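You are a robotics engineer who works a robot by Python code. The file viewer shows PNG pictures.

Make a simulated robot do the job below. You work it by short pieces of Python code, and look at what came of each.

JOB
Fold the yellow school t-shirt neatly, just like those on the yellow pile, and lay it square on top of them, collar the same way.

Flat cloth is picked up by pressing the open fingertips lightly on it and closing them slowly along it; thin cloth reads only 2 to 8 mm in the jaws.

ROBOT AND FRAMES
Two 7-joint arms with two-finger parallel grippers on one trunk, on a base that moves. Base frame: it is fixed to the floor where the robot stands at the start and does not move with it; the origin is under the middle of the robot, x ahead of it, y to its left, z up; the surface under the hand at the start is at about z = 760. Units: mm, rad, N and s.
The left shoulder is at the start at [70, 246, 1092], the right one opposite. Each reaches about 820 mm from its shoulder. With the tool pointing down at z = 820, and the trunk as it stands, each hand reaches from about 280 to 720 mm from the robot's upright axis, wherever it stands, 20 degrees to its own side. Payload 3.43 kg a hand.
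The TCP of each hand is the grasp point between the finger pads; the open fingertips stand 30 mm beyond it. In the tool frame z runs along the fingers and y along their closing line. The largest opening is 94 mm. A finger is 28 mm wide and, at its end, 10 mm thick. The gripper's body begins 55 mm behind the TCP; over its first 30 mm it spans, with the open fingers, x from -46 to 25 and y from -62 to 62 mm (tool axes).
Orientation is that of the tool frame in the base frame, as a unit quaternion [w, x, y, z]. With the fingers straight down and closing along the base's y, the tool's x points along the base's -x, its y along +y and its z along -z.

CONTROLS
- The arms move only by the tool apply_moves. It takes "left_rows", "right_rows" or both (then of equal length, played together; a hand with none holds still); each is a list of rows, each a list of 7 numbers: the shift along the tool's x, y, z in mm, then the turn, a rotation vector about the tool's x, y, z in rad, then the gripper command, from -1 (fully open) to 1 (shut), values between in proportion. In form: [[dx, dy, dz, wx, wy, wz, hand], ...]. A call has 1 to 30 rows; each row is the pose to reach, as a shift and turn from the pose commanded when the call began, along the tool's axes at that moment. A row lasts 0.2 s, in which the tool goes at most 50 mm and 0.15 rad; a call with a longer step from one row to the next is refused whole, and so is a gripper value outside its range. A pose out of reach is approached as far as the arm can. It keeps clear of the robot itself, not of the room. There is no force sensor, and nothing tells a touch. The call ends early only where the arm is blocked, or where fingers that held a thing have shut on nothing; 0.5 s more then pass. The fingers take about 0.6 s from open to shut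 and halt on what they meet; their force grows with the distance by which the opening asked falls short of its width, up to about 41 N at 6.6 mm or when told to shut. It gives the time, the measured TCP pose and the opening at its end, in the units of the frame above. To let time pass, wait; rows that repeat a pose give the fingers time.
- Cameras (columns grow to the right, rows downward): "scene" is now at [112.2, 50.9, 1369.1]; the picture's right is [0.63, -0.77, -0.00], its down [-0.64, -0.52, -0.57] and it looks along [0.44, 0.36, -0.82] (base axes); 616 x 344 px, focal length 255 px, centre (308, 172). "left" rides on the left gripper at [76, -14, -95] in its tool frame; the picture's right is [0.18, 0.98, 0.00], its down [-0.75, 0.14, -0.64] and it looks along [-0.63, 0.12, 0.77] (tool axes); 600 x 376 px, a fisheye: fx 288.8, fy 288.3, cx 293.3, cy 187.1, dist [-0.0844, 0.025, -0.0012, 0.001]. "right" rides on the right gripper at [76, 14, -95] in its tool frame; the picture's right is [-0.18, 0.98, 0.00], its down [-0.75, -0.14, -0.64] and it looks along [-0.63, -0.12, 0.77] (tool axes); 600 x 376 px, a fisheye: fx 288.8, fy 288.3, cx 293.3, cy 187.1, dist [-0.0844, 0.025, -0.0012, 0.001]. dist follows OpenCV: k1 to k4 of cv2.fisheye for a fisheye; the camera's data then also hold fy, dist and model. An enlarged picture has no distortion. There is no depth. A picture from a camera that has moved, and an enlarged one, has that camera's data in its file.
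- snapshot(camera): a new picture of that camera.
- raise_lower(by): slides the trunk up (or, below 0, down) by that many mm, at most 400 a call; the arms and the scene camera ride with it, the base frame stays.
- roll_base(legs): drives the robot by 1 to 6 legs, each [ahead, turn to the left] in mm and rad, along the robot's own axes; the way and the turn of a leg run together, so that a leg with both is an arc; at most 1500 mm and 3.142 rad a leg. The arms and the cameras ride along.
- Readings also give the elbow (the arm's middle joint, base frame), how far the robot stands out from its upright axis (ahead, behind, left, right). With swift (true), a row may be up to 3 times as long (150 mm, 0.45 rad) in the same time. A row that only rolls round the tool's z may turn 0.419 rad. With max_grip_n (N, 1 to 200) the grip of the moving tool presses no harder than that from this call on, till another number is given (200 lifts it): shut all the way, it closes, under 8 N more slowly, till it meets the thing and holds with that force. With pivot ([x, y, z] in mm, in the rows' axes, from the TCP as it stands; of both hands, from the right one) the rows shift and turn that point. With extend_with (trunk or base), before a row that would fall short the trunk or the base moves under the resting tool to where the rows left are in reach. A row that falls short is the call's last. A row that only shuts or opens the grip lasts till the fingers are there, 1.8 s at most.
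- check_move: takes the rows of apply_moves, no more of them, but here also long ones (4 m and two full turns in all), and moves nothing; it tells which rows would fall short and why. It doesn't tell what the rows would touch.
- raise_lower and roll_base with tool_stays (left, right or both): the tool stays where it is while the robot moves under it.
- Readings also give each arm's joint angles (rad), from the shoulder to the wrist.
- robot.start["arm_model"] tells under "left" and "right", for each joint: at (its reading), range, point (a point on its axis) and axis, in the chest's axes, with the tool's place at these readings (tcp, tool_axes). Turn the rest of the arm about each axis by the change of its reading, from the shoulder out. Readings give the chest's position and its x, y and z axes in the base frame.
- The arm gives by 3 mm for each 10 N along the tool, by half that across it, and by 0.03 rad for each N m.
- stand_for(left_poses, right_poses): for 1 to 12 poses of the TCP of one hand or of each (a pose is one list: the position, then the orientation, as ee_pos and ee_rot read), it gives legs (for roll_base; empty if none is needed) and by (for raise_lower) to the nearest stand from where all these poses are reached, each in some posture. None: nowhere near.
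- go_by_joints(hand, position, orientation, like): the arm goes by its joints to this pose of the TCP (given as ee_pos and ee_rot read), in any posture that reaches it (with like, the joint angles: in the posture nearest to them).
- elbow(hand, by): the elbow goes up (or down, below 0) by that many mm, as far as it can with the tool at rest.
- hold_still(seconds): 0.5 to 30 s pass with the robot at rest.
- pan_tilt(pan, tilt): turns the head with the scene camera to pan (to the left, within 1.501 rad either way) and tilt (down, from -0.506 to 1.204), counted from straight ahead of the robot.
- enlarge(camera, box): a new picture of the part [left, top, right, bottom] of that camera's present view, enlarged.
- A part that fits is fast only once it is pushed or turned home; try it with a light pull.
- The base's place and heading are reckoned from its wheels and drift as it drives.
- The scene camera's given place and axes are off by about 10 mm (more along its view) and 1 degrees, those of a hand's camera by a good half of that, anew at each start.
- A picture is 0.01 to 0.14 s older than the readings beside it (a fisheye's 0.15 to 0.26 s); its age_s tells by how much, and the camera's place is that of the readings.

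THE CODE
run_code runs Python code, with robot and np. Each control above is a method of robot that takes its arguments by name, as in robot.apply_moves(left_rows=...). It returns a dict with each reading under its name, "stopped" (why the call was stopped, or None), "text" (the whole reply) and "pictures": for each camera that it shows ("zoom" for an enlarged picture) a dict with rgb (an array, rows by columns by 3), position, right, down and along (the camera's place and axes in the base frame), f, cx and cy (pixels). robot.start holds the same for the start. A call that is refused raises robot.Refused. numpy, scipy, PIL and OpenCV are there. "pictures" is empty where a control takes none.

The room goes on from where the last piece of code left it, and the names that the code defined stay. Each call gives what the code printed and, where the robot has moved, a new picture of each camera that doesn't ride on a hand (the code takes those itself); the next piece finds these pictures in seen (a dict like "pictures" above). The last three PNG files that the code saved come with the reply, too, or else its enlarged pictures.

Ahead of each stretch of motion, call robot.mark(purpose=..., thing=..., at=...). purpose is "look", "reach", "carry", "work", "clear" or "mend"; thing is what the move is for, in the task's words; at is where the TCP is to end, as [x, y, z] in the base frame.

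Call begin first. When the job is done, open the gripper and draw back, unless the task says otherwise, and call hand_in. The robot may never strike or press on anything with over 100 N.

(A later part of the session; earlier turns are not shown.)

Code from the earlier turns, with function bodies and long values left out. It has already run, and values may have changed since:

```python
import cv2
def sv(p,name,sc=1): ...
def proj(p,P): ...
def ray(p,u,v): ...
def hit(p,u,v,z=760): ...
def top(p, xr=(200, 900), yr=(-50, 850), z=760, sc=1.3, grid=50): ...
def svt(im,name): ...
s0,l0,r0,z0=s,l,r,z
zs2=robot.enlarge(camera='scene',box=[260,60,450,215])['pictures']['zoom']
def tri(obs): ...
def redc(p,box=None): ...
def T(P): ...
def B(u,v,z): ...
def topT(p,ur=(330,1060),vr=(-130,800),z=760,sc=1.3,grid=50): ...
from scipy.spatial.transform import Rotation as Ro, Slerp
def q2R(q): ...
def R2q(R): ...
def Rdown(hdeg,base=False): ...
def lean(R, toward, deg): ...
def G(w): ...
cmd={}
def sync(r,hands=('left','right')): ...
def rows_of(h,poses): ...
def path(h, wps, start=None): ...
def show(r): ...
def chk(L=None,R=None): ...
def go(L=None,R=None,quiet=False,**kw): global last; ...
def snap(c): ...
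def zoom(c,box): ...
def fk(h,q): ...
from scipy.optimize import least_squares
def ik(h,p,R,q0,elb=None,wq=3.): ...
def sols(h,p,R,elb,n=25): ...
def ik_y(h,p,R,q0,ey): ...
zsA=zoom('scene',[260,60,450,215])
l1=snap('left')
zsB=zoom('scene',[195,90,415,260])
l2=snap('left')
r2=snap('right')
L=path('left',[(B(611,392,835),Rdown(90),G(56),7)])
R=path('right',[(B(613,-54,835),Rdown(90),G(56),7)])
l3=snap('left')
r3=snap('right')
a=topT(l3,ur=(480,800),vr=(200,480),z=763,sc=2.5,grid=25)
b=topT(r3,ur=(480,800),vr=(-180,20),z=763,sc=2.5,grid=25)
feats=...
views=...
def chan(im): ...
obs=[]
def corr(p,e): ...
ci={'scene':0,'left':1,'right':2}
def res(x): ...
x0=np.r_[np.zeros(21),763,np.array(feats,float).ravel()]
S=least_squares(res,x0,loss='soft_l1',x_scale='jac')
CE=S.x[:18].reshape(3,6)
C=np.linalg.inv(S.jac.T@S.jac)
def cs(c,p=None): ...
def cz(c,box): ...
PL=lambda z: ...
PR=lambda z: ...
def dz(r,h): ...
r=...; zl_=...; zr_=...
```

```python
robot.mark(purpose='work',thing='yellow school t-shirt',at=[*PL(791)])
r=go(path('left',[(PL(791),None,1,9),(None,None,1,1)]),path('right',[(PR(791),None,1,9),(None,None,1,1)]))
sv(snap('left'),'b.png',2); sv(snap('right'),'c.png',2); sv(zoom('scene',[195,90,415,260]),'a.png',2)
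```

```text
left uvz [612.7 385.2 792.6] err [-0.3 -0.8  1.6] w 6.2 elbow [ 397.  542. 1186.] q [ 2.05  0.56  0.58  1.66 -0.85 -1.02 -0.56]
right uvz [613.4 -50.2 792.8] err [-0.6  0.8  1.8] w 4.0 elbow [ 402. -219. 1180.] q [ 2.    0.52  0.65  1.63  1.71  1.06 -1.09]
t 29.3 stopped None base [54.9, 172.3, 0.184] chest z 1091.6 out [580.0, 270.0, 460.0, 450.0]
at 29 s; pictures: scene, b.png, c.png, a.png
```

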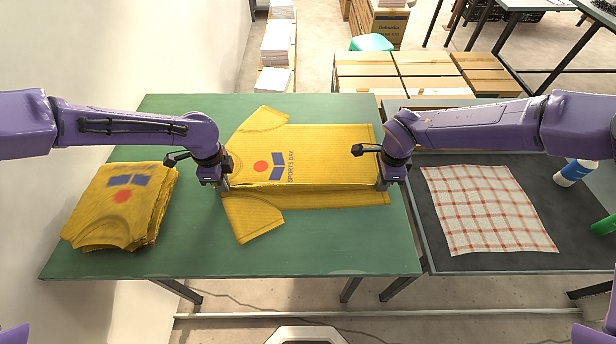

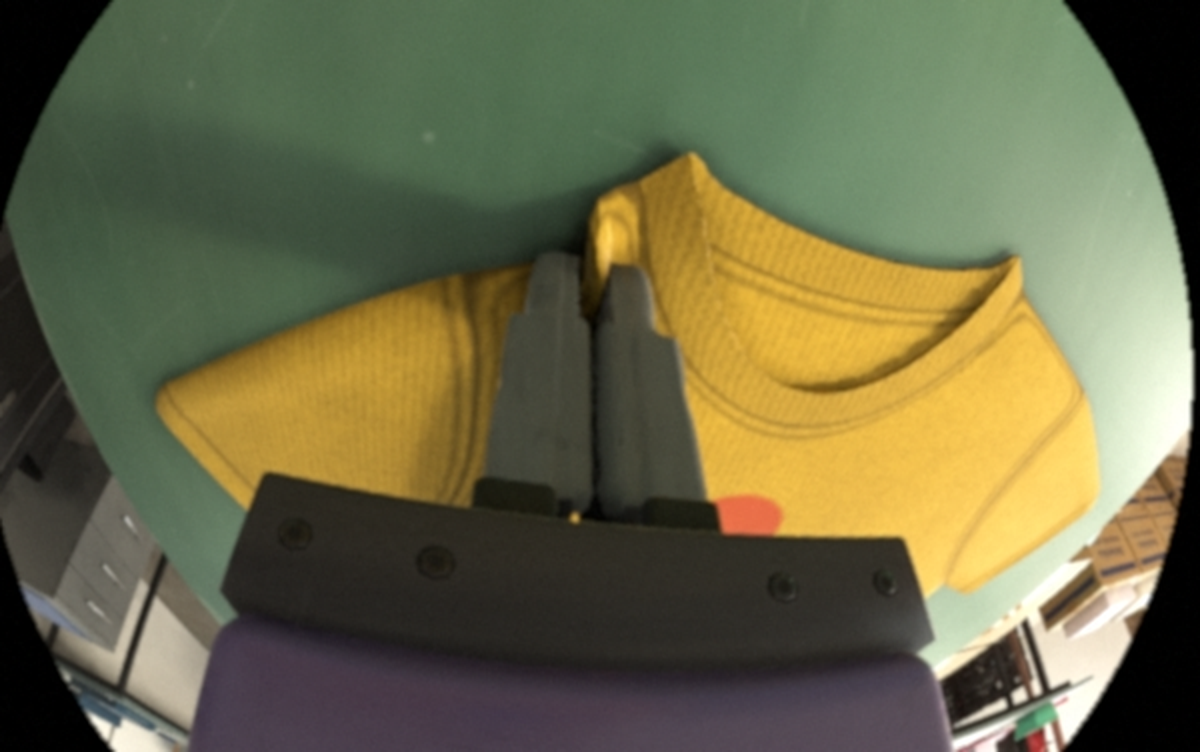

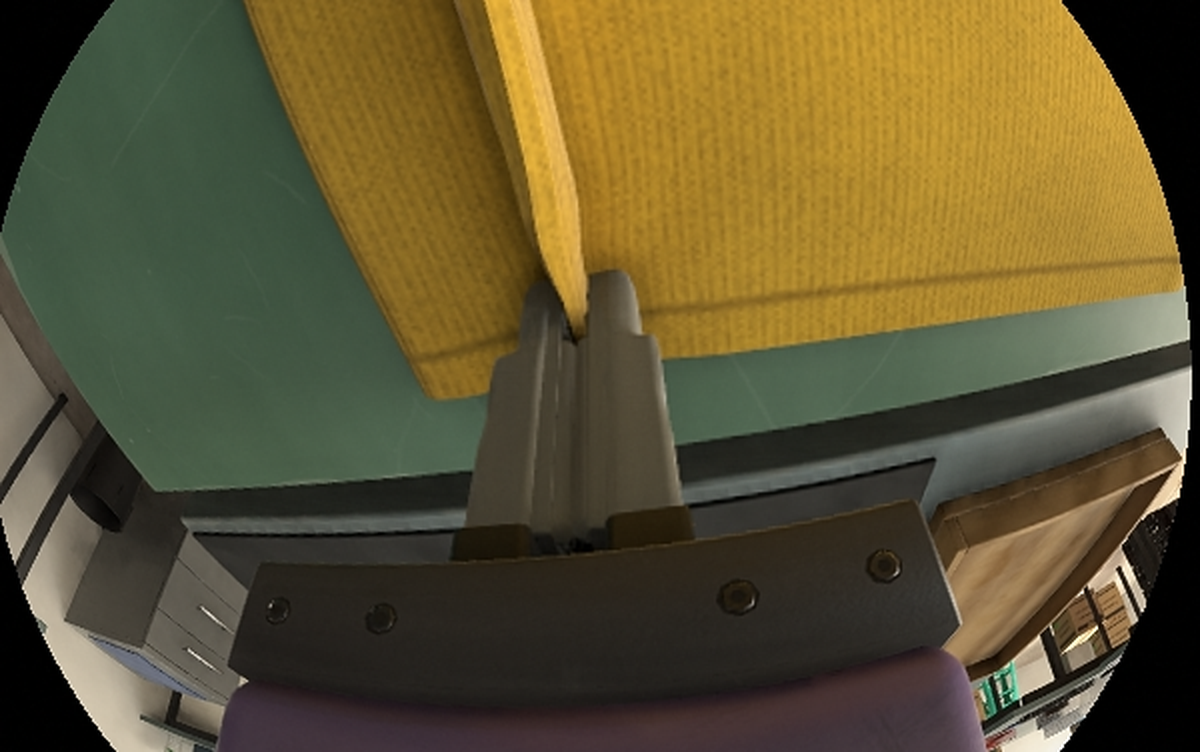

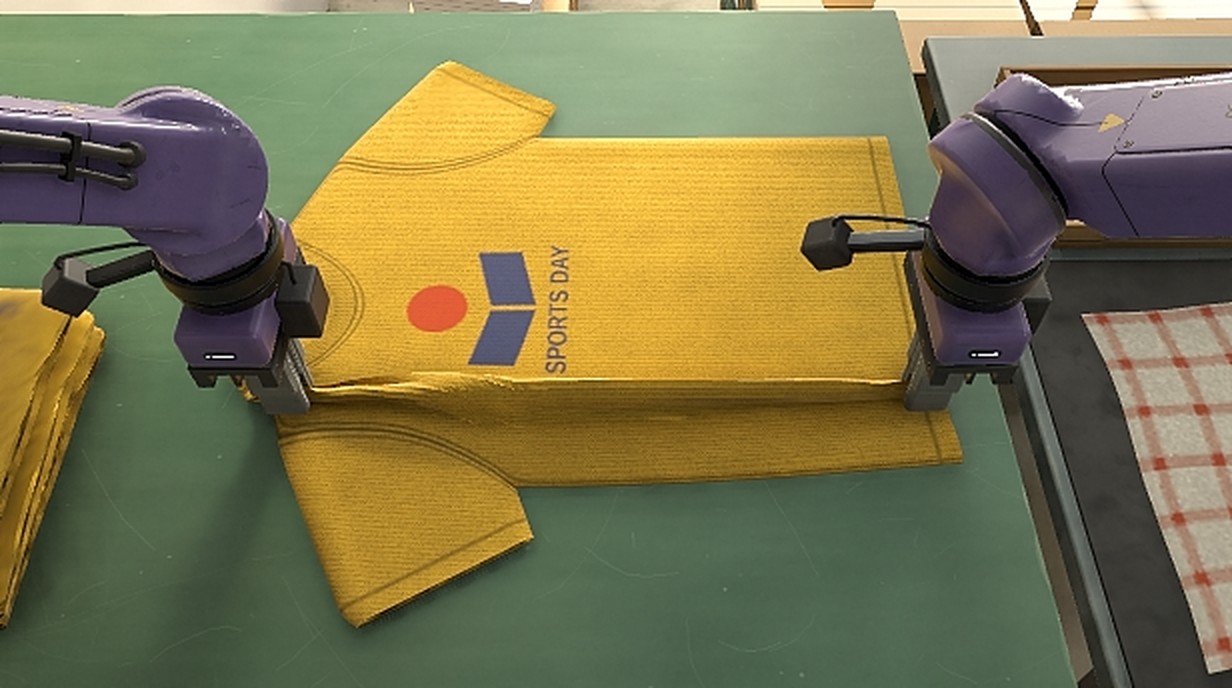

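```python
def both(wps):  # (u,z,n)
    return (path('left',[(B(u,386,z),None,None,n) for u,z,n in wps]),path('right',[(B(u,-51,z),None,None,n) for u,z,n in wps]))
chk(*both([(610,960,4),(500,1090,4),(410,1150,3),(600,970,6),(770,810,6)]))
robot.mark(purpose='work',thing='yellow school t-shirt',at=[*B(600,386,970)])
r=go(*both([(613,805,1),(612,900,4),(600,970,3)]))
sv(snap('left'),'b.png',2); sv(snap('right'),'c.png',2); sv(zoom('scene',[160,60,460,280]),'a.png',2)
```

```text
every row is in reach
left uvz [599.5 385.4 969.8] err [-0.5 -0.6 -0.2] w 4.2 elbow [ 334.  565. 1260.] q [ 2.44  0.65  0.64  1.75 -0.52 -1.44 -0.49]
right uvz [599.7 -51.2 969.8] err [-0.3 -0.2 -0.2] w 4.0 elbow [ 341. -239. 1259.] q [ 2.4   0.61  0.7   1.74  1.78  1.45 -1.29]
t 31.5 stopped None base [54.9, 172.3, 0.184] chest z 1091.8 out [570.0, 270.0, 490.0, 480.0]
at 33 s; pictures: scene, b.png, c.png, a.png
```

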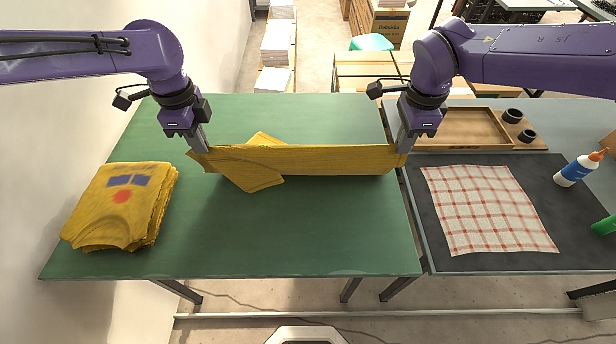

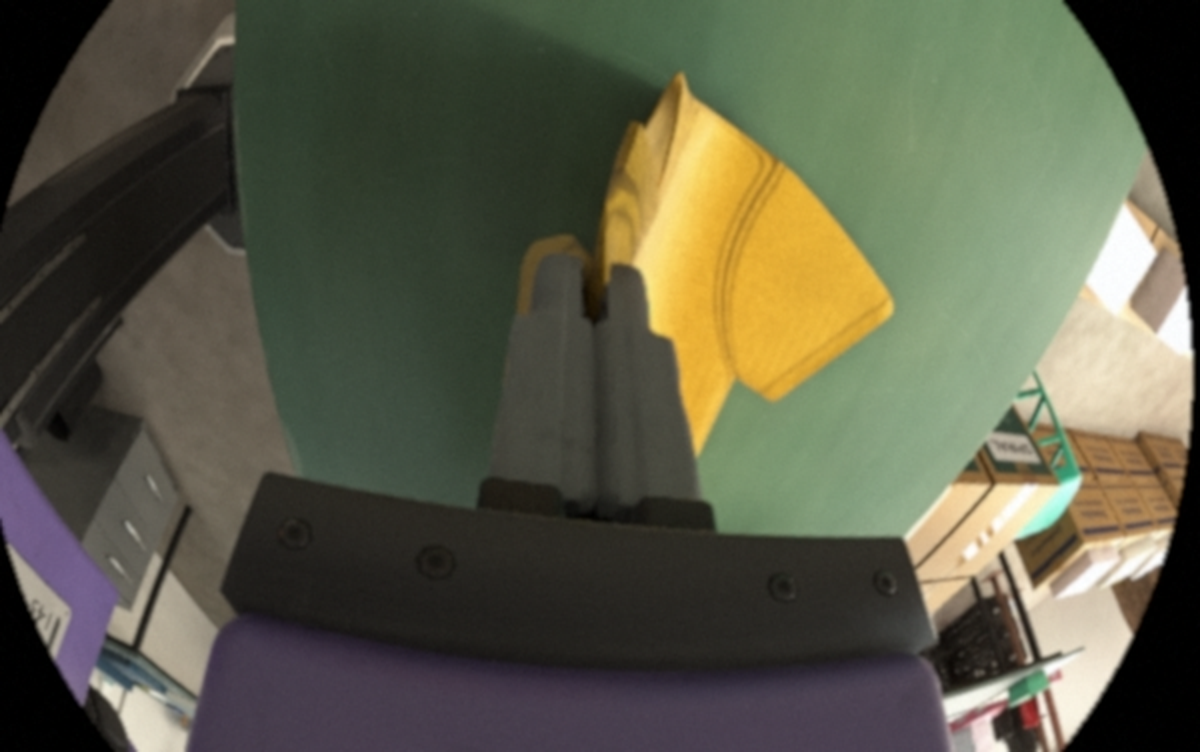

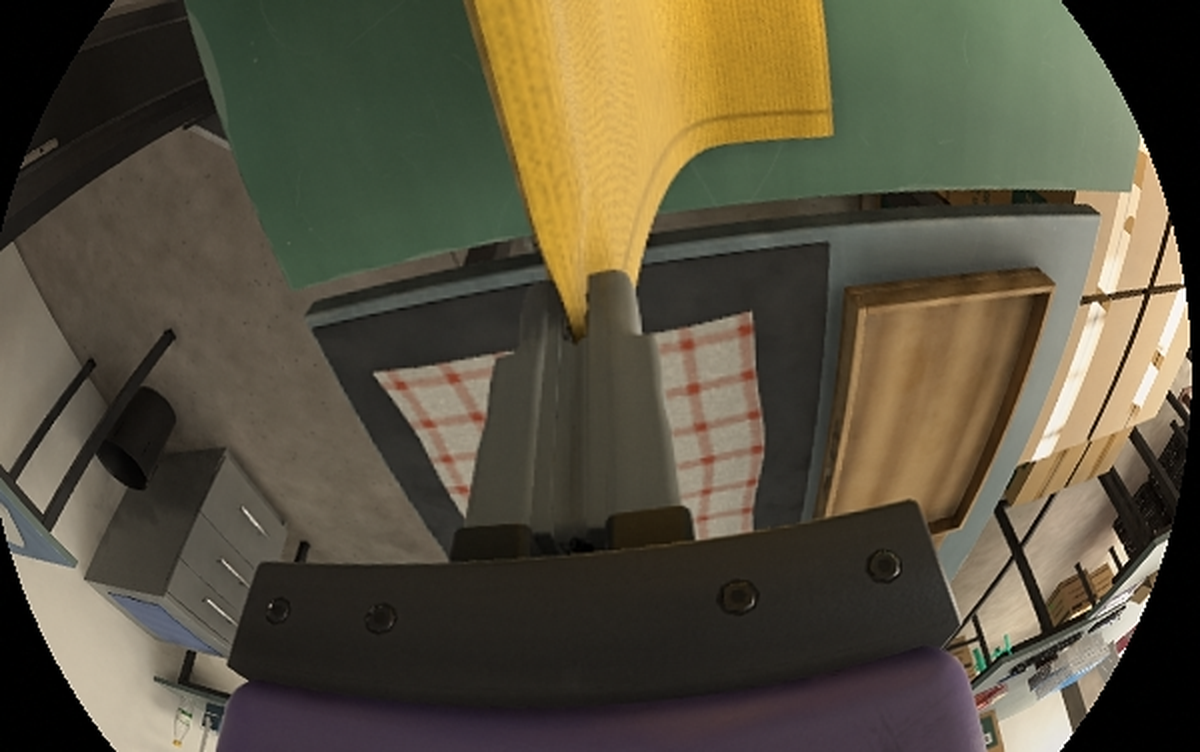

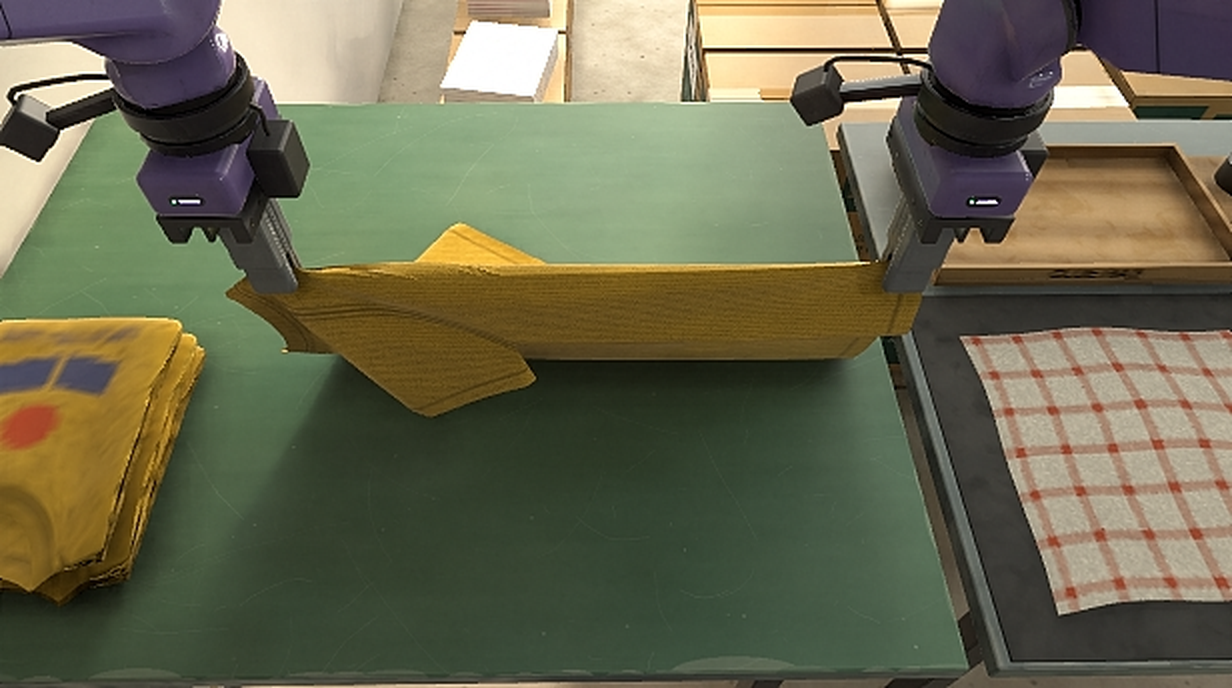

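```python
W=[(540,1085,4),(470,1150,3),(415,1168,2),(385,1168,2)]
chk(*both(W+[(600,975,6),(780,808,6)]))
robot.mark(purpose='work',thing='yellow school t-shirt',at=[*B(385,386,1168)])
Lp,Rp=both(W)
t=robot.check_move(left_rows=rows_of('left',Lp),right_rows=rows_of('right',Rp))['text']
if 'every row' in t:
    r=go(Lp,Rp)
    sv(snap('left'),'b.png',2); sv(snap('right'),'c.png',2)
```

```text
right hand would fall short: row 23 (row 23: the arm is stretched; short by 6.0 mm and 0.0 rad; the last pose is in reach with the trunk moved by -50.0 mm; with extend_with the robot looks for a place from which the rows are in reach)
left uvz [ 385.3  385.5 1168.4] err [ 0.3 -0.5  0.4] w 4.2 elbow [ 218.  649. 1236.] q [ 2.85  1.1   1.13  2.15  0.19 -2.4   0.41]
right uvz [ 385.6  -51.4 1168. ] err [ 0.6 -0.4  0. ] w 4.0 elbow [ 231. -326. 1242.] q [ 2.73  1.05  1.25  2.14  1.54  2.37 -1.34]
t 35.3 stopped None base [54.9, 172.3, 0.184] chest z 1091.3 out [350.0, 270.0, 560.0, 550.0]
at 36 s; pictures: scene, b.png, c.png
```

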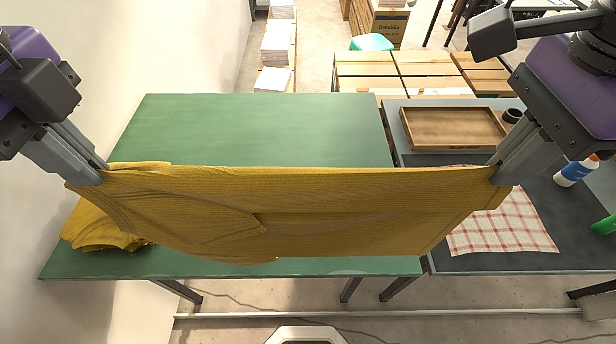

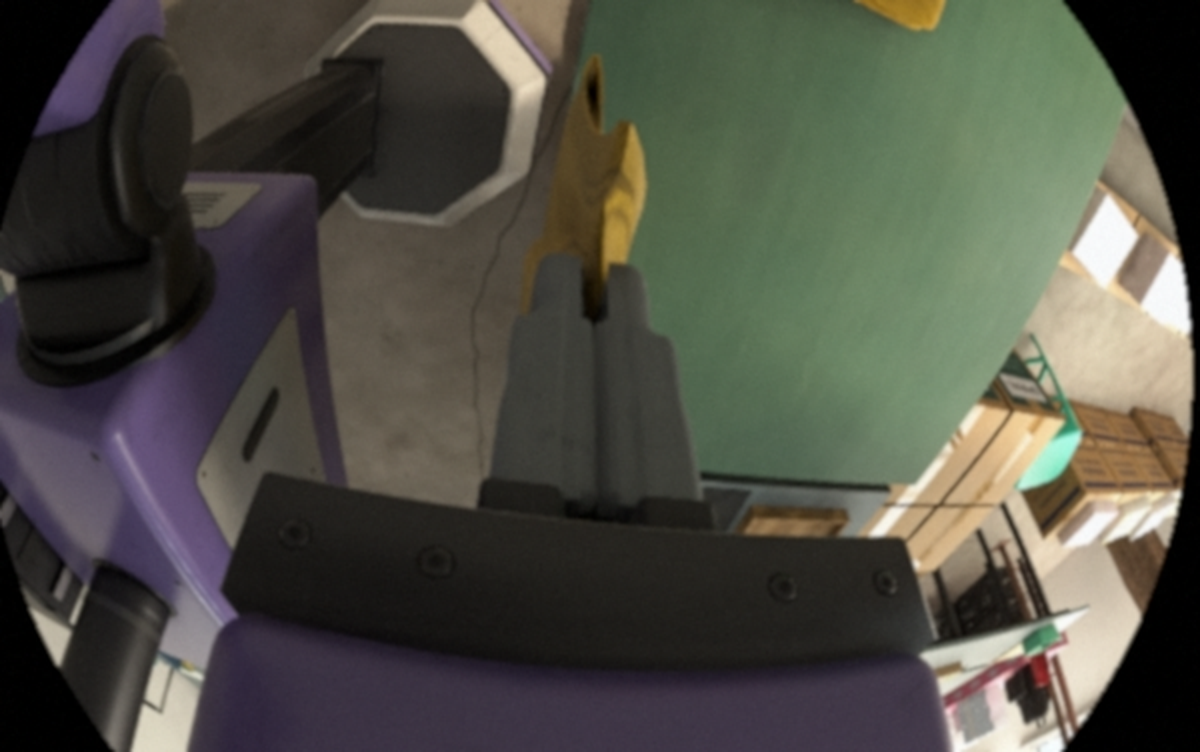

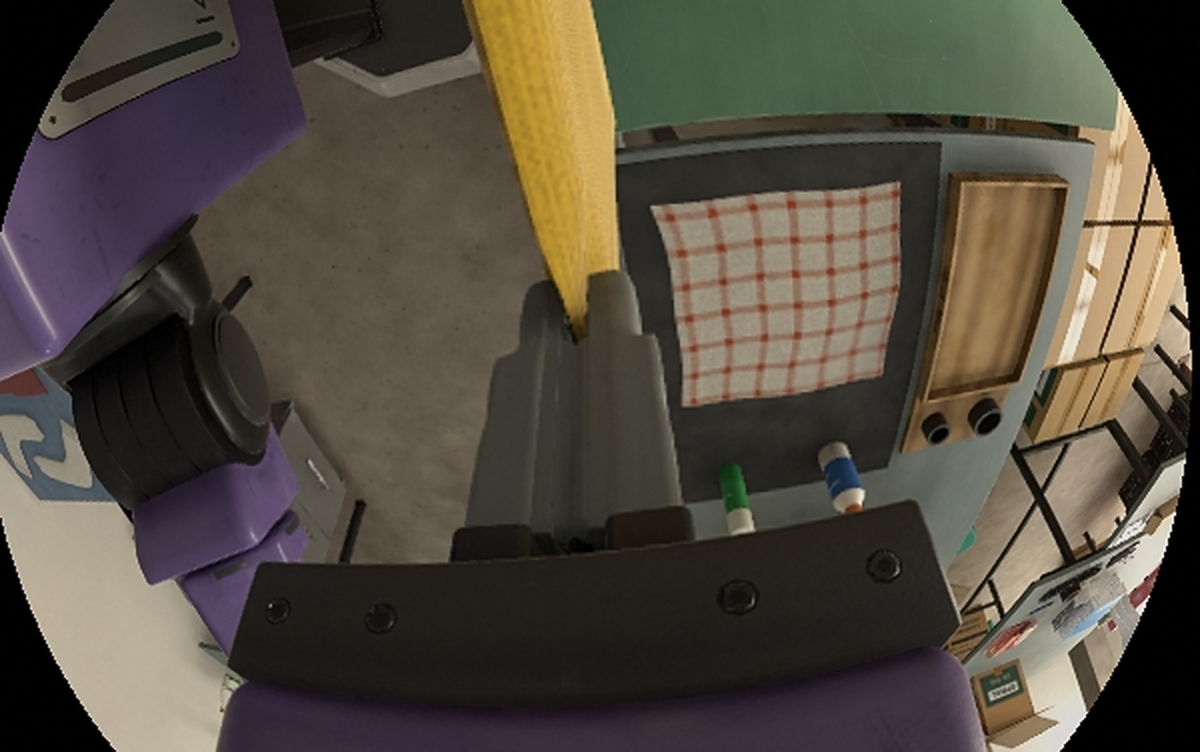

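```python
robot.mark(purpose='work',thing='yellow school t-shirt',at=[*B(770,386,808)])
r=go(*both([(412,1145,2),(470,1098,3),(700,890,11)]))
sv(snap('left'),'b.png',2); sv(snap('right'),'c.png',2); sv(zoom('scene',[160,80,460,300]),'a.png',2)
```

```text
left uvz [699.1 385.2 889.4] err [-0.9 -0.8 -0.6] w 4.4 elbow [ 410.  548. 1128.] q [ 1.75  0.62  1.24  1.25 -0.84 -1.69 -0.46]
right uvz [699.8 -50.2 889.4] err [-0.2  0.8 -0.6] w 4.0 elbow [ 414. -211. 1150.] q [ 1.84  0.52  1.07  1.23  1.46  1.59 -1.45]
t 39.9 stopped None base [54.9, 172.3, 0.184] chest z 1092.1 out [670.0, 270.0, 470.0, 450.0]
at 40 s; pictures: scene, b.png, c.png, a.png
```

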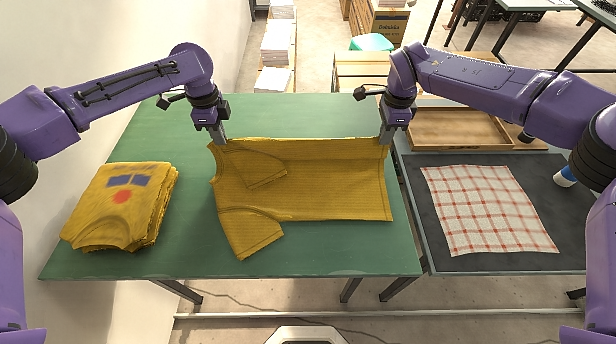

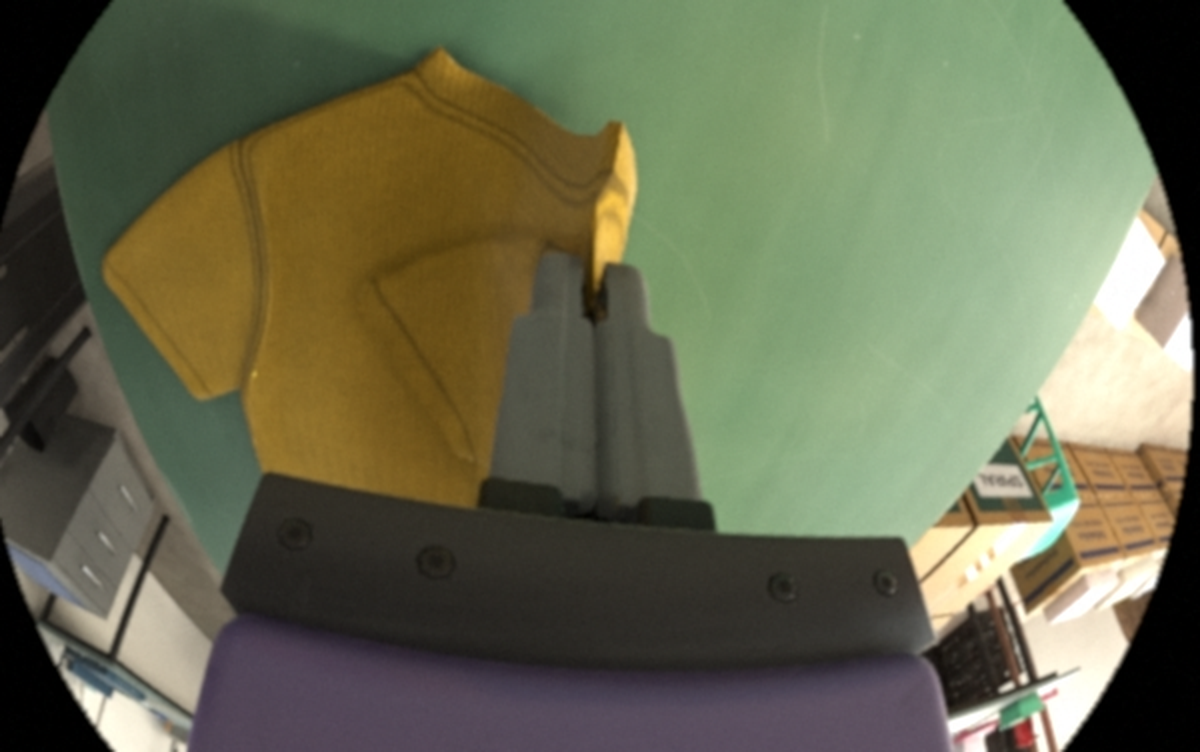

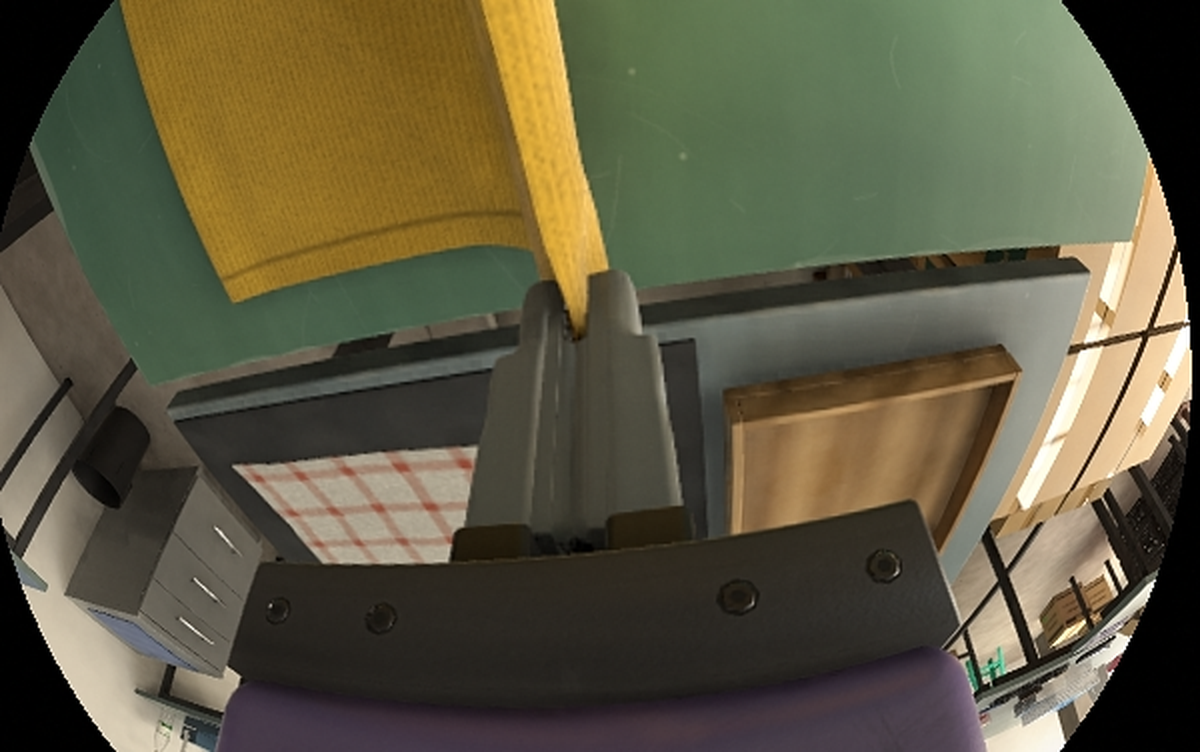

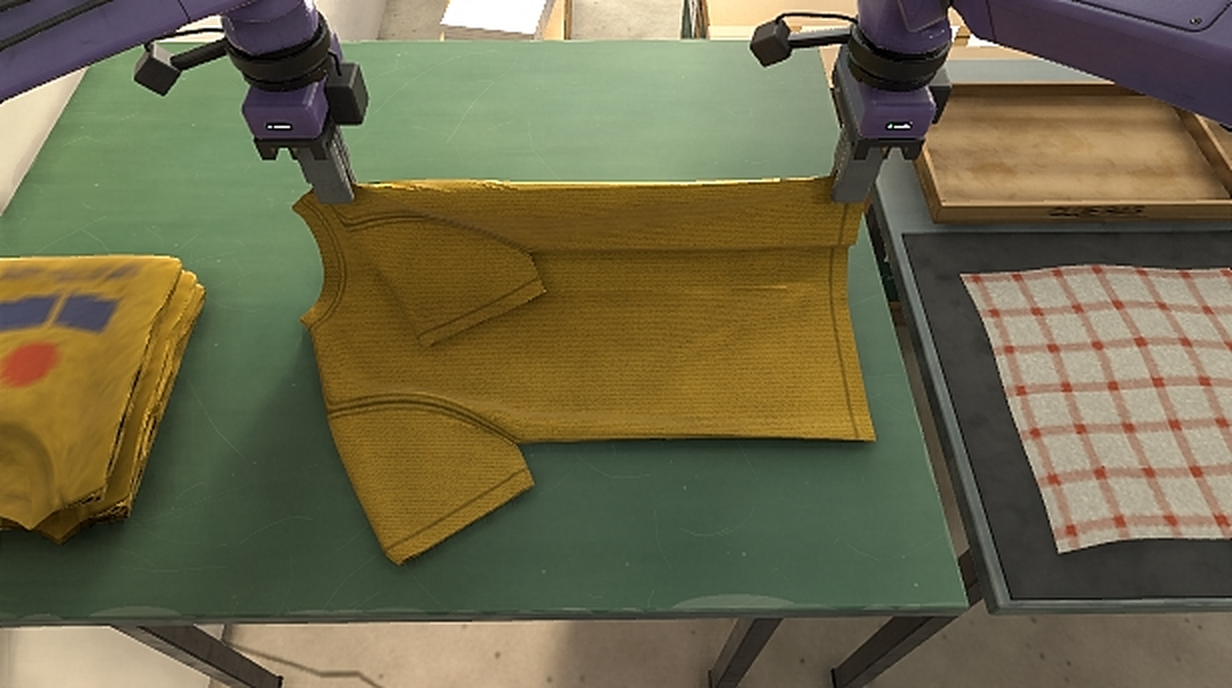

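```python
r=go(*both([(745,850,3),(768,822,2),(772,804,2)]))
sv(snap('left'),'b.png',2); sv(snap('right'),'c.png',2); sv(zoom('scene',[190,90,430,270]),'a.png',2)
```

```text
left uvz [771.7 385.5 804.1] err [-0.3 -0.5  0.1] w 4.4 elbow [ 447.  438. 1060.] q [ 1.49  0.22  1.25  0.48 -0.82 -1.62 -0.84]
right uvz [771.9 -50.6 803.3] err [-0.1  0.4 -0.7] w 4.0 elbow [ 445.  -95. 1058.] q [ 1.5   0.1   1.09  0.36  1.53  1.6  -1.84]
t 42.2 stopped None base [54.8, 172.3, 0.184] chest z 1092.1 out [740.0, 270.0, 350.0, 320.0]
at 42 s; pictures: scene, b.png, c.png, a.png
```

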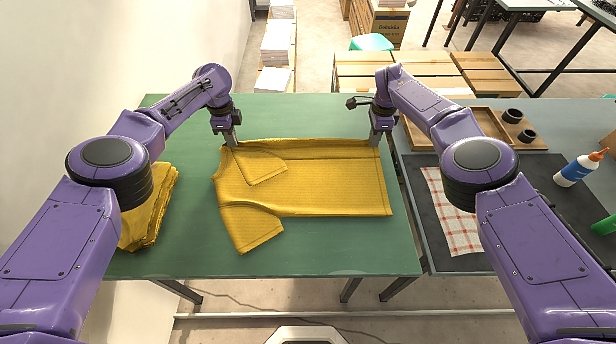

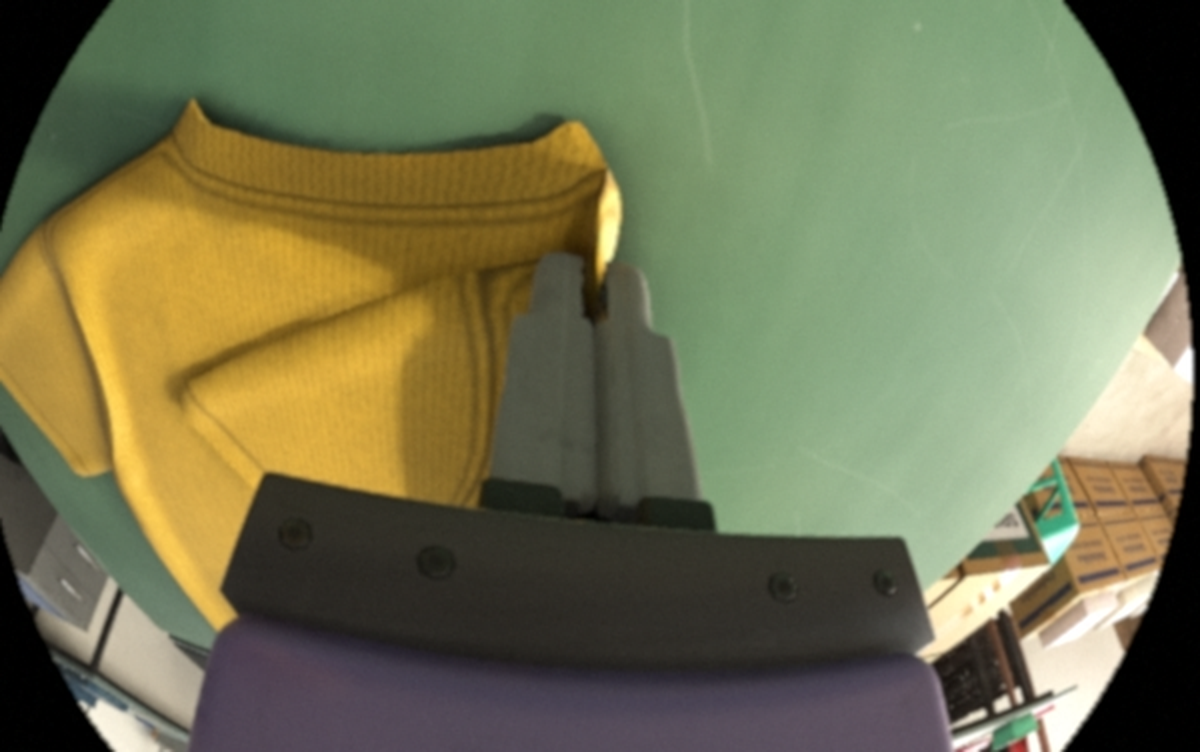

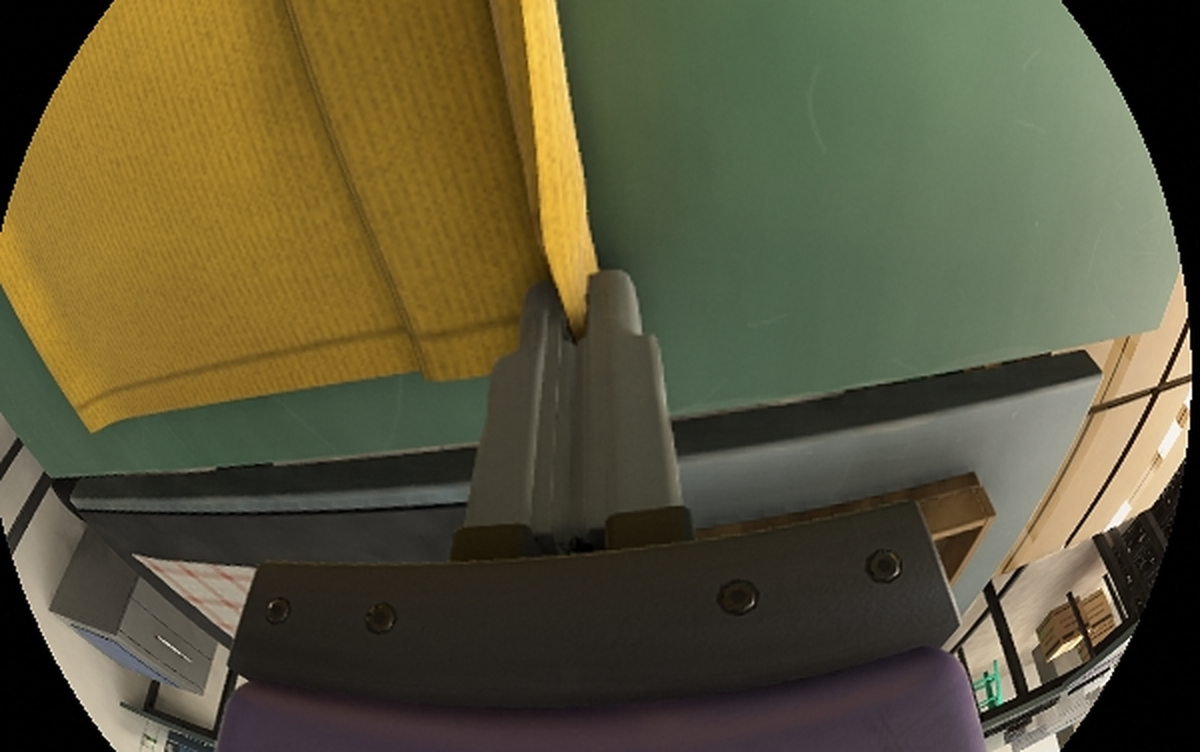

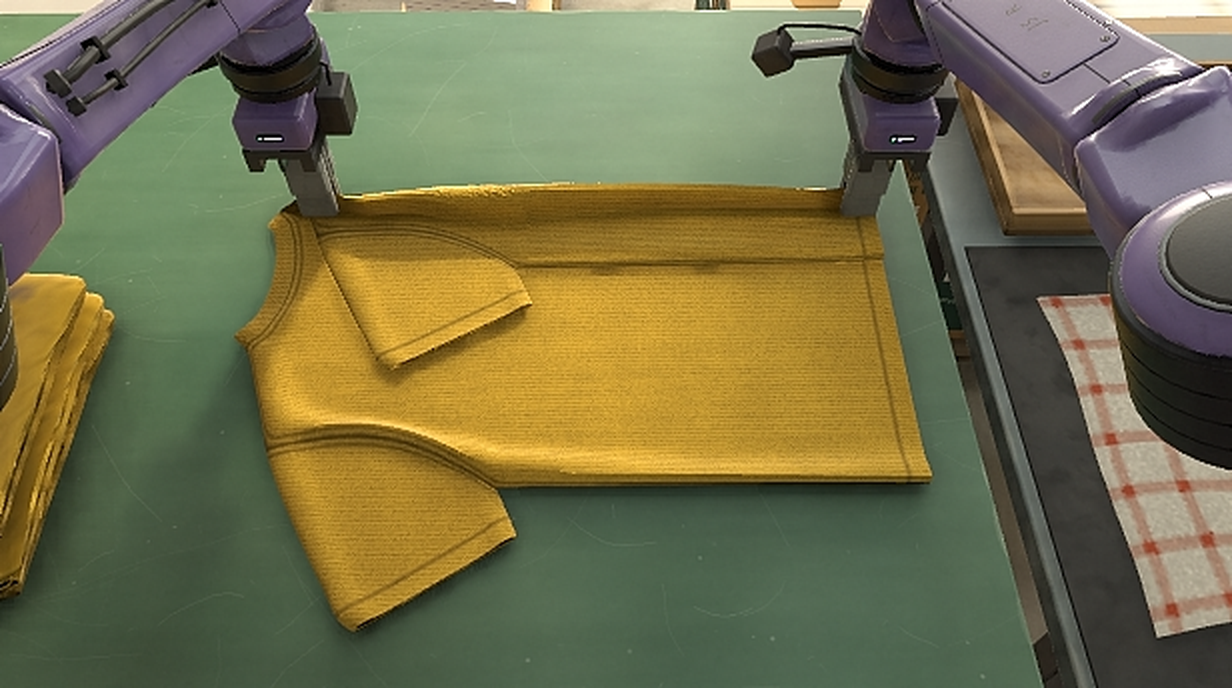

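```python
robot.mark(purpose='clear',thing='yellow school t-shirt',at=[*B(760,386,860)])
L=path('left',[(B(772,386,808),None,G(45),2),(B(772,386,812),None,G(56),1),(B(765,386,860),None,None,2)])
R=path('right',[(B(772,-51,808),None,G(45),2),(B(772,-51,812),None,G(56),1),(B(765,-51,860),None,None,2)])
r=go(L,R,quiet=True)
robot.mark(purpose='reach',thing='yellow school t-shirt',at=[*B(480,350,900)])
L=path('left',[(B(660,380,905),None,None,3),(B(480,350,900),None,None,5)])
R=path('right',[(B(680,-51,900),None,None,3),(B(535,-51,880),None,None,5)])
r=go(L,R)
zz=cz('scene',[190,90,430,270]); sv(zz,'a.png',2)
svt(topT(zz,ur=(360,860),vr=(-130,520),z=766,sc=1.8,grid=50),'b.png')
svt(topT(cs('left'),ur=(360,860),vr=(-130,520),z=766,sc=1.8,grid=50),'c.png')
```

```text
left uvz [480.3 349.8 900.3] err [ 0.3 -0.2  0.3] w 56.2 elbow [ 321.  640. 1148.] q [ 1.98  1.04  1.13  2.25 -0.96 -1.66  0.09]
right uvz [535.3 -50.9 880. ] err [0.3 0.1 0. ] w 55.8 elbow [ 337. -306. 1162.] q [ 2.02  0.92  1.    2.03  1.28  1.52 -1.02]
t 46.1 stopped None base [54.9, 172.3, 0.184] chest z 1091.6 out [510.0, 270.0, 550.0, 540.0]
at 46 s; pictures: scene, a.png, b.png, c.png
```

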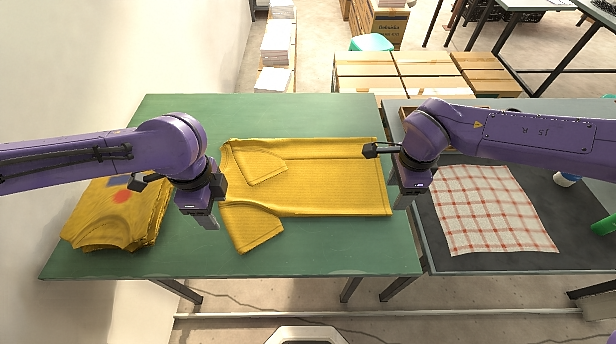

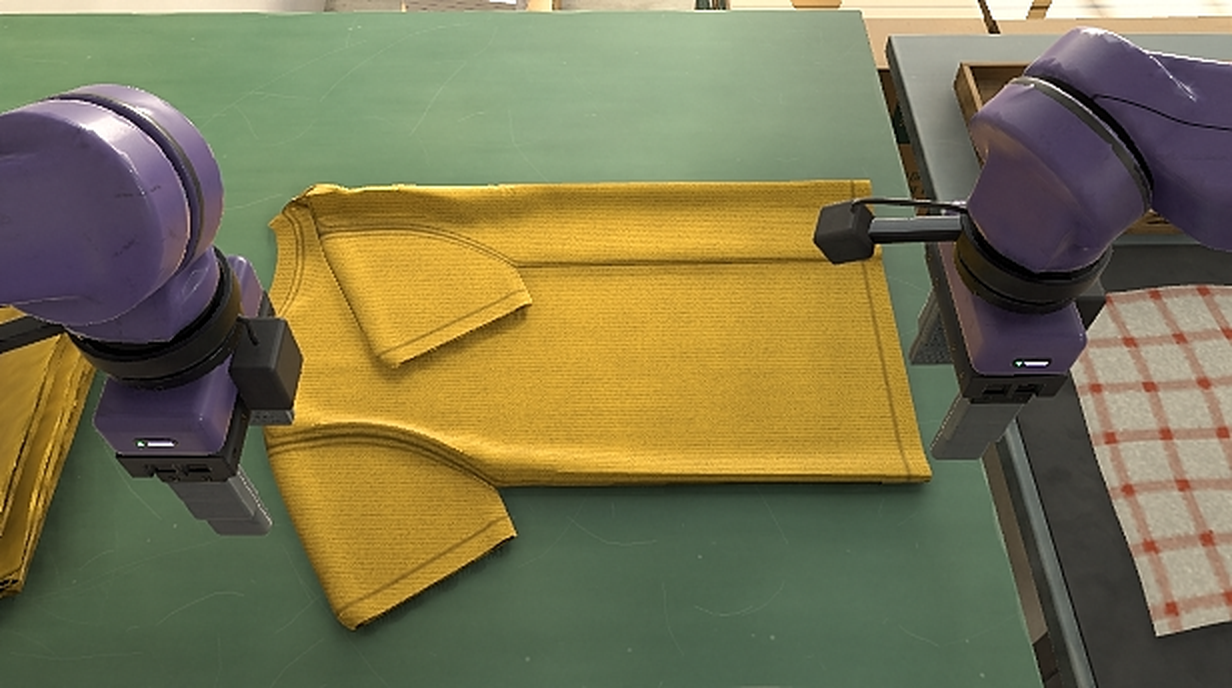

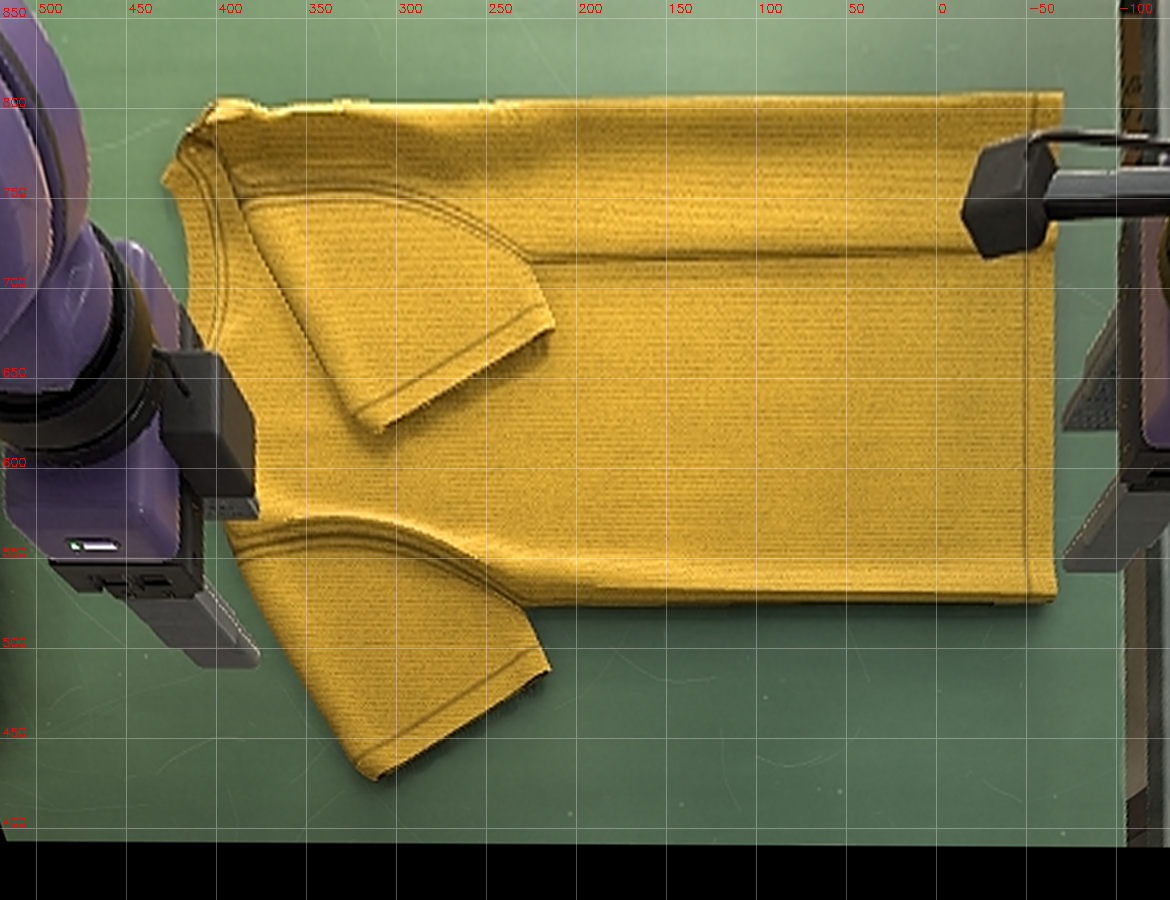

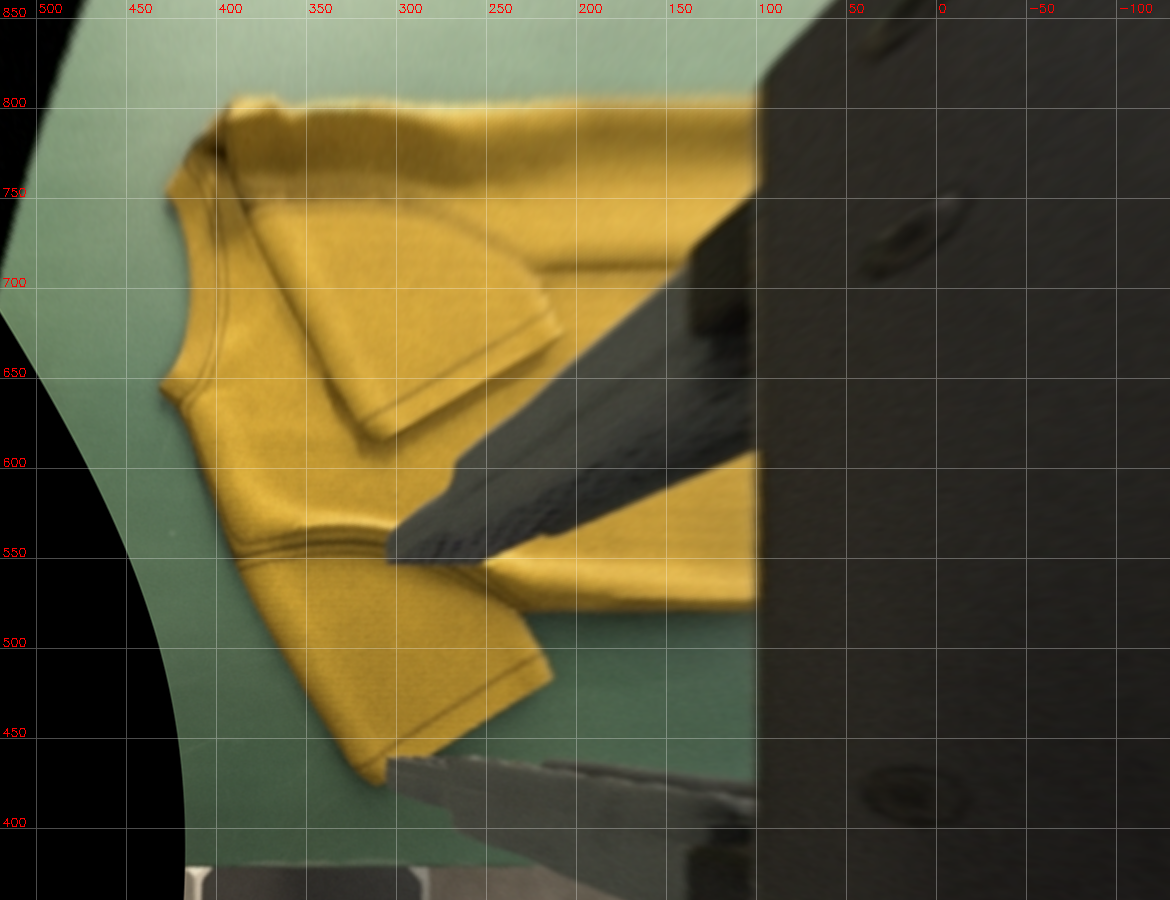

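```python
robot.mark(purpose='reach',thing='yellow school t-shirt',at=[*B(458,303,791)])
L=path('left',[(B(458,303,830),None,G(38),3),(B(458,303,800),None,None,2),(B(458,303,791),None,None,2)])
R=path('right',[(B(548,-49,830),None,G(38),3),(B(548,-49,800),None,None,2),(B(548,-49,791),None,None,2)])
r=go(L,R)
sv(snap('left'),'b.png',2); sv(snap('right'),'c.png',2)
```

```text
left uvz [457.8 302.6 792.9] err [-0.2 -0.4  1.9] w 38.4 elbow [ 373.  601. 1112.] q [ 1.74  0.84  1.05  2.22 -1.32 -1.41  0.22]
right uvz [548.  -49.  792.7] err [0.  0.  1.7] w 37.8 elbow [ 363. -290. 1125.] q [ 1.81  0.84  0.97  1.92  1.21  1.33 -0.93]
t 47.9 stopped None base [54.9, 172.3, 0.184] chest z 1091.2 out [520.0, 270.0, 520.0, 520.0]
at 48 s; pictures: scene, b.png, c.png
```

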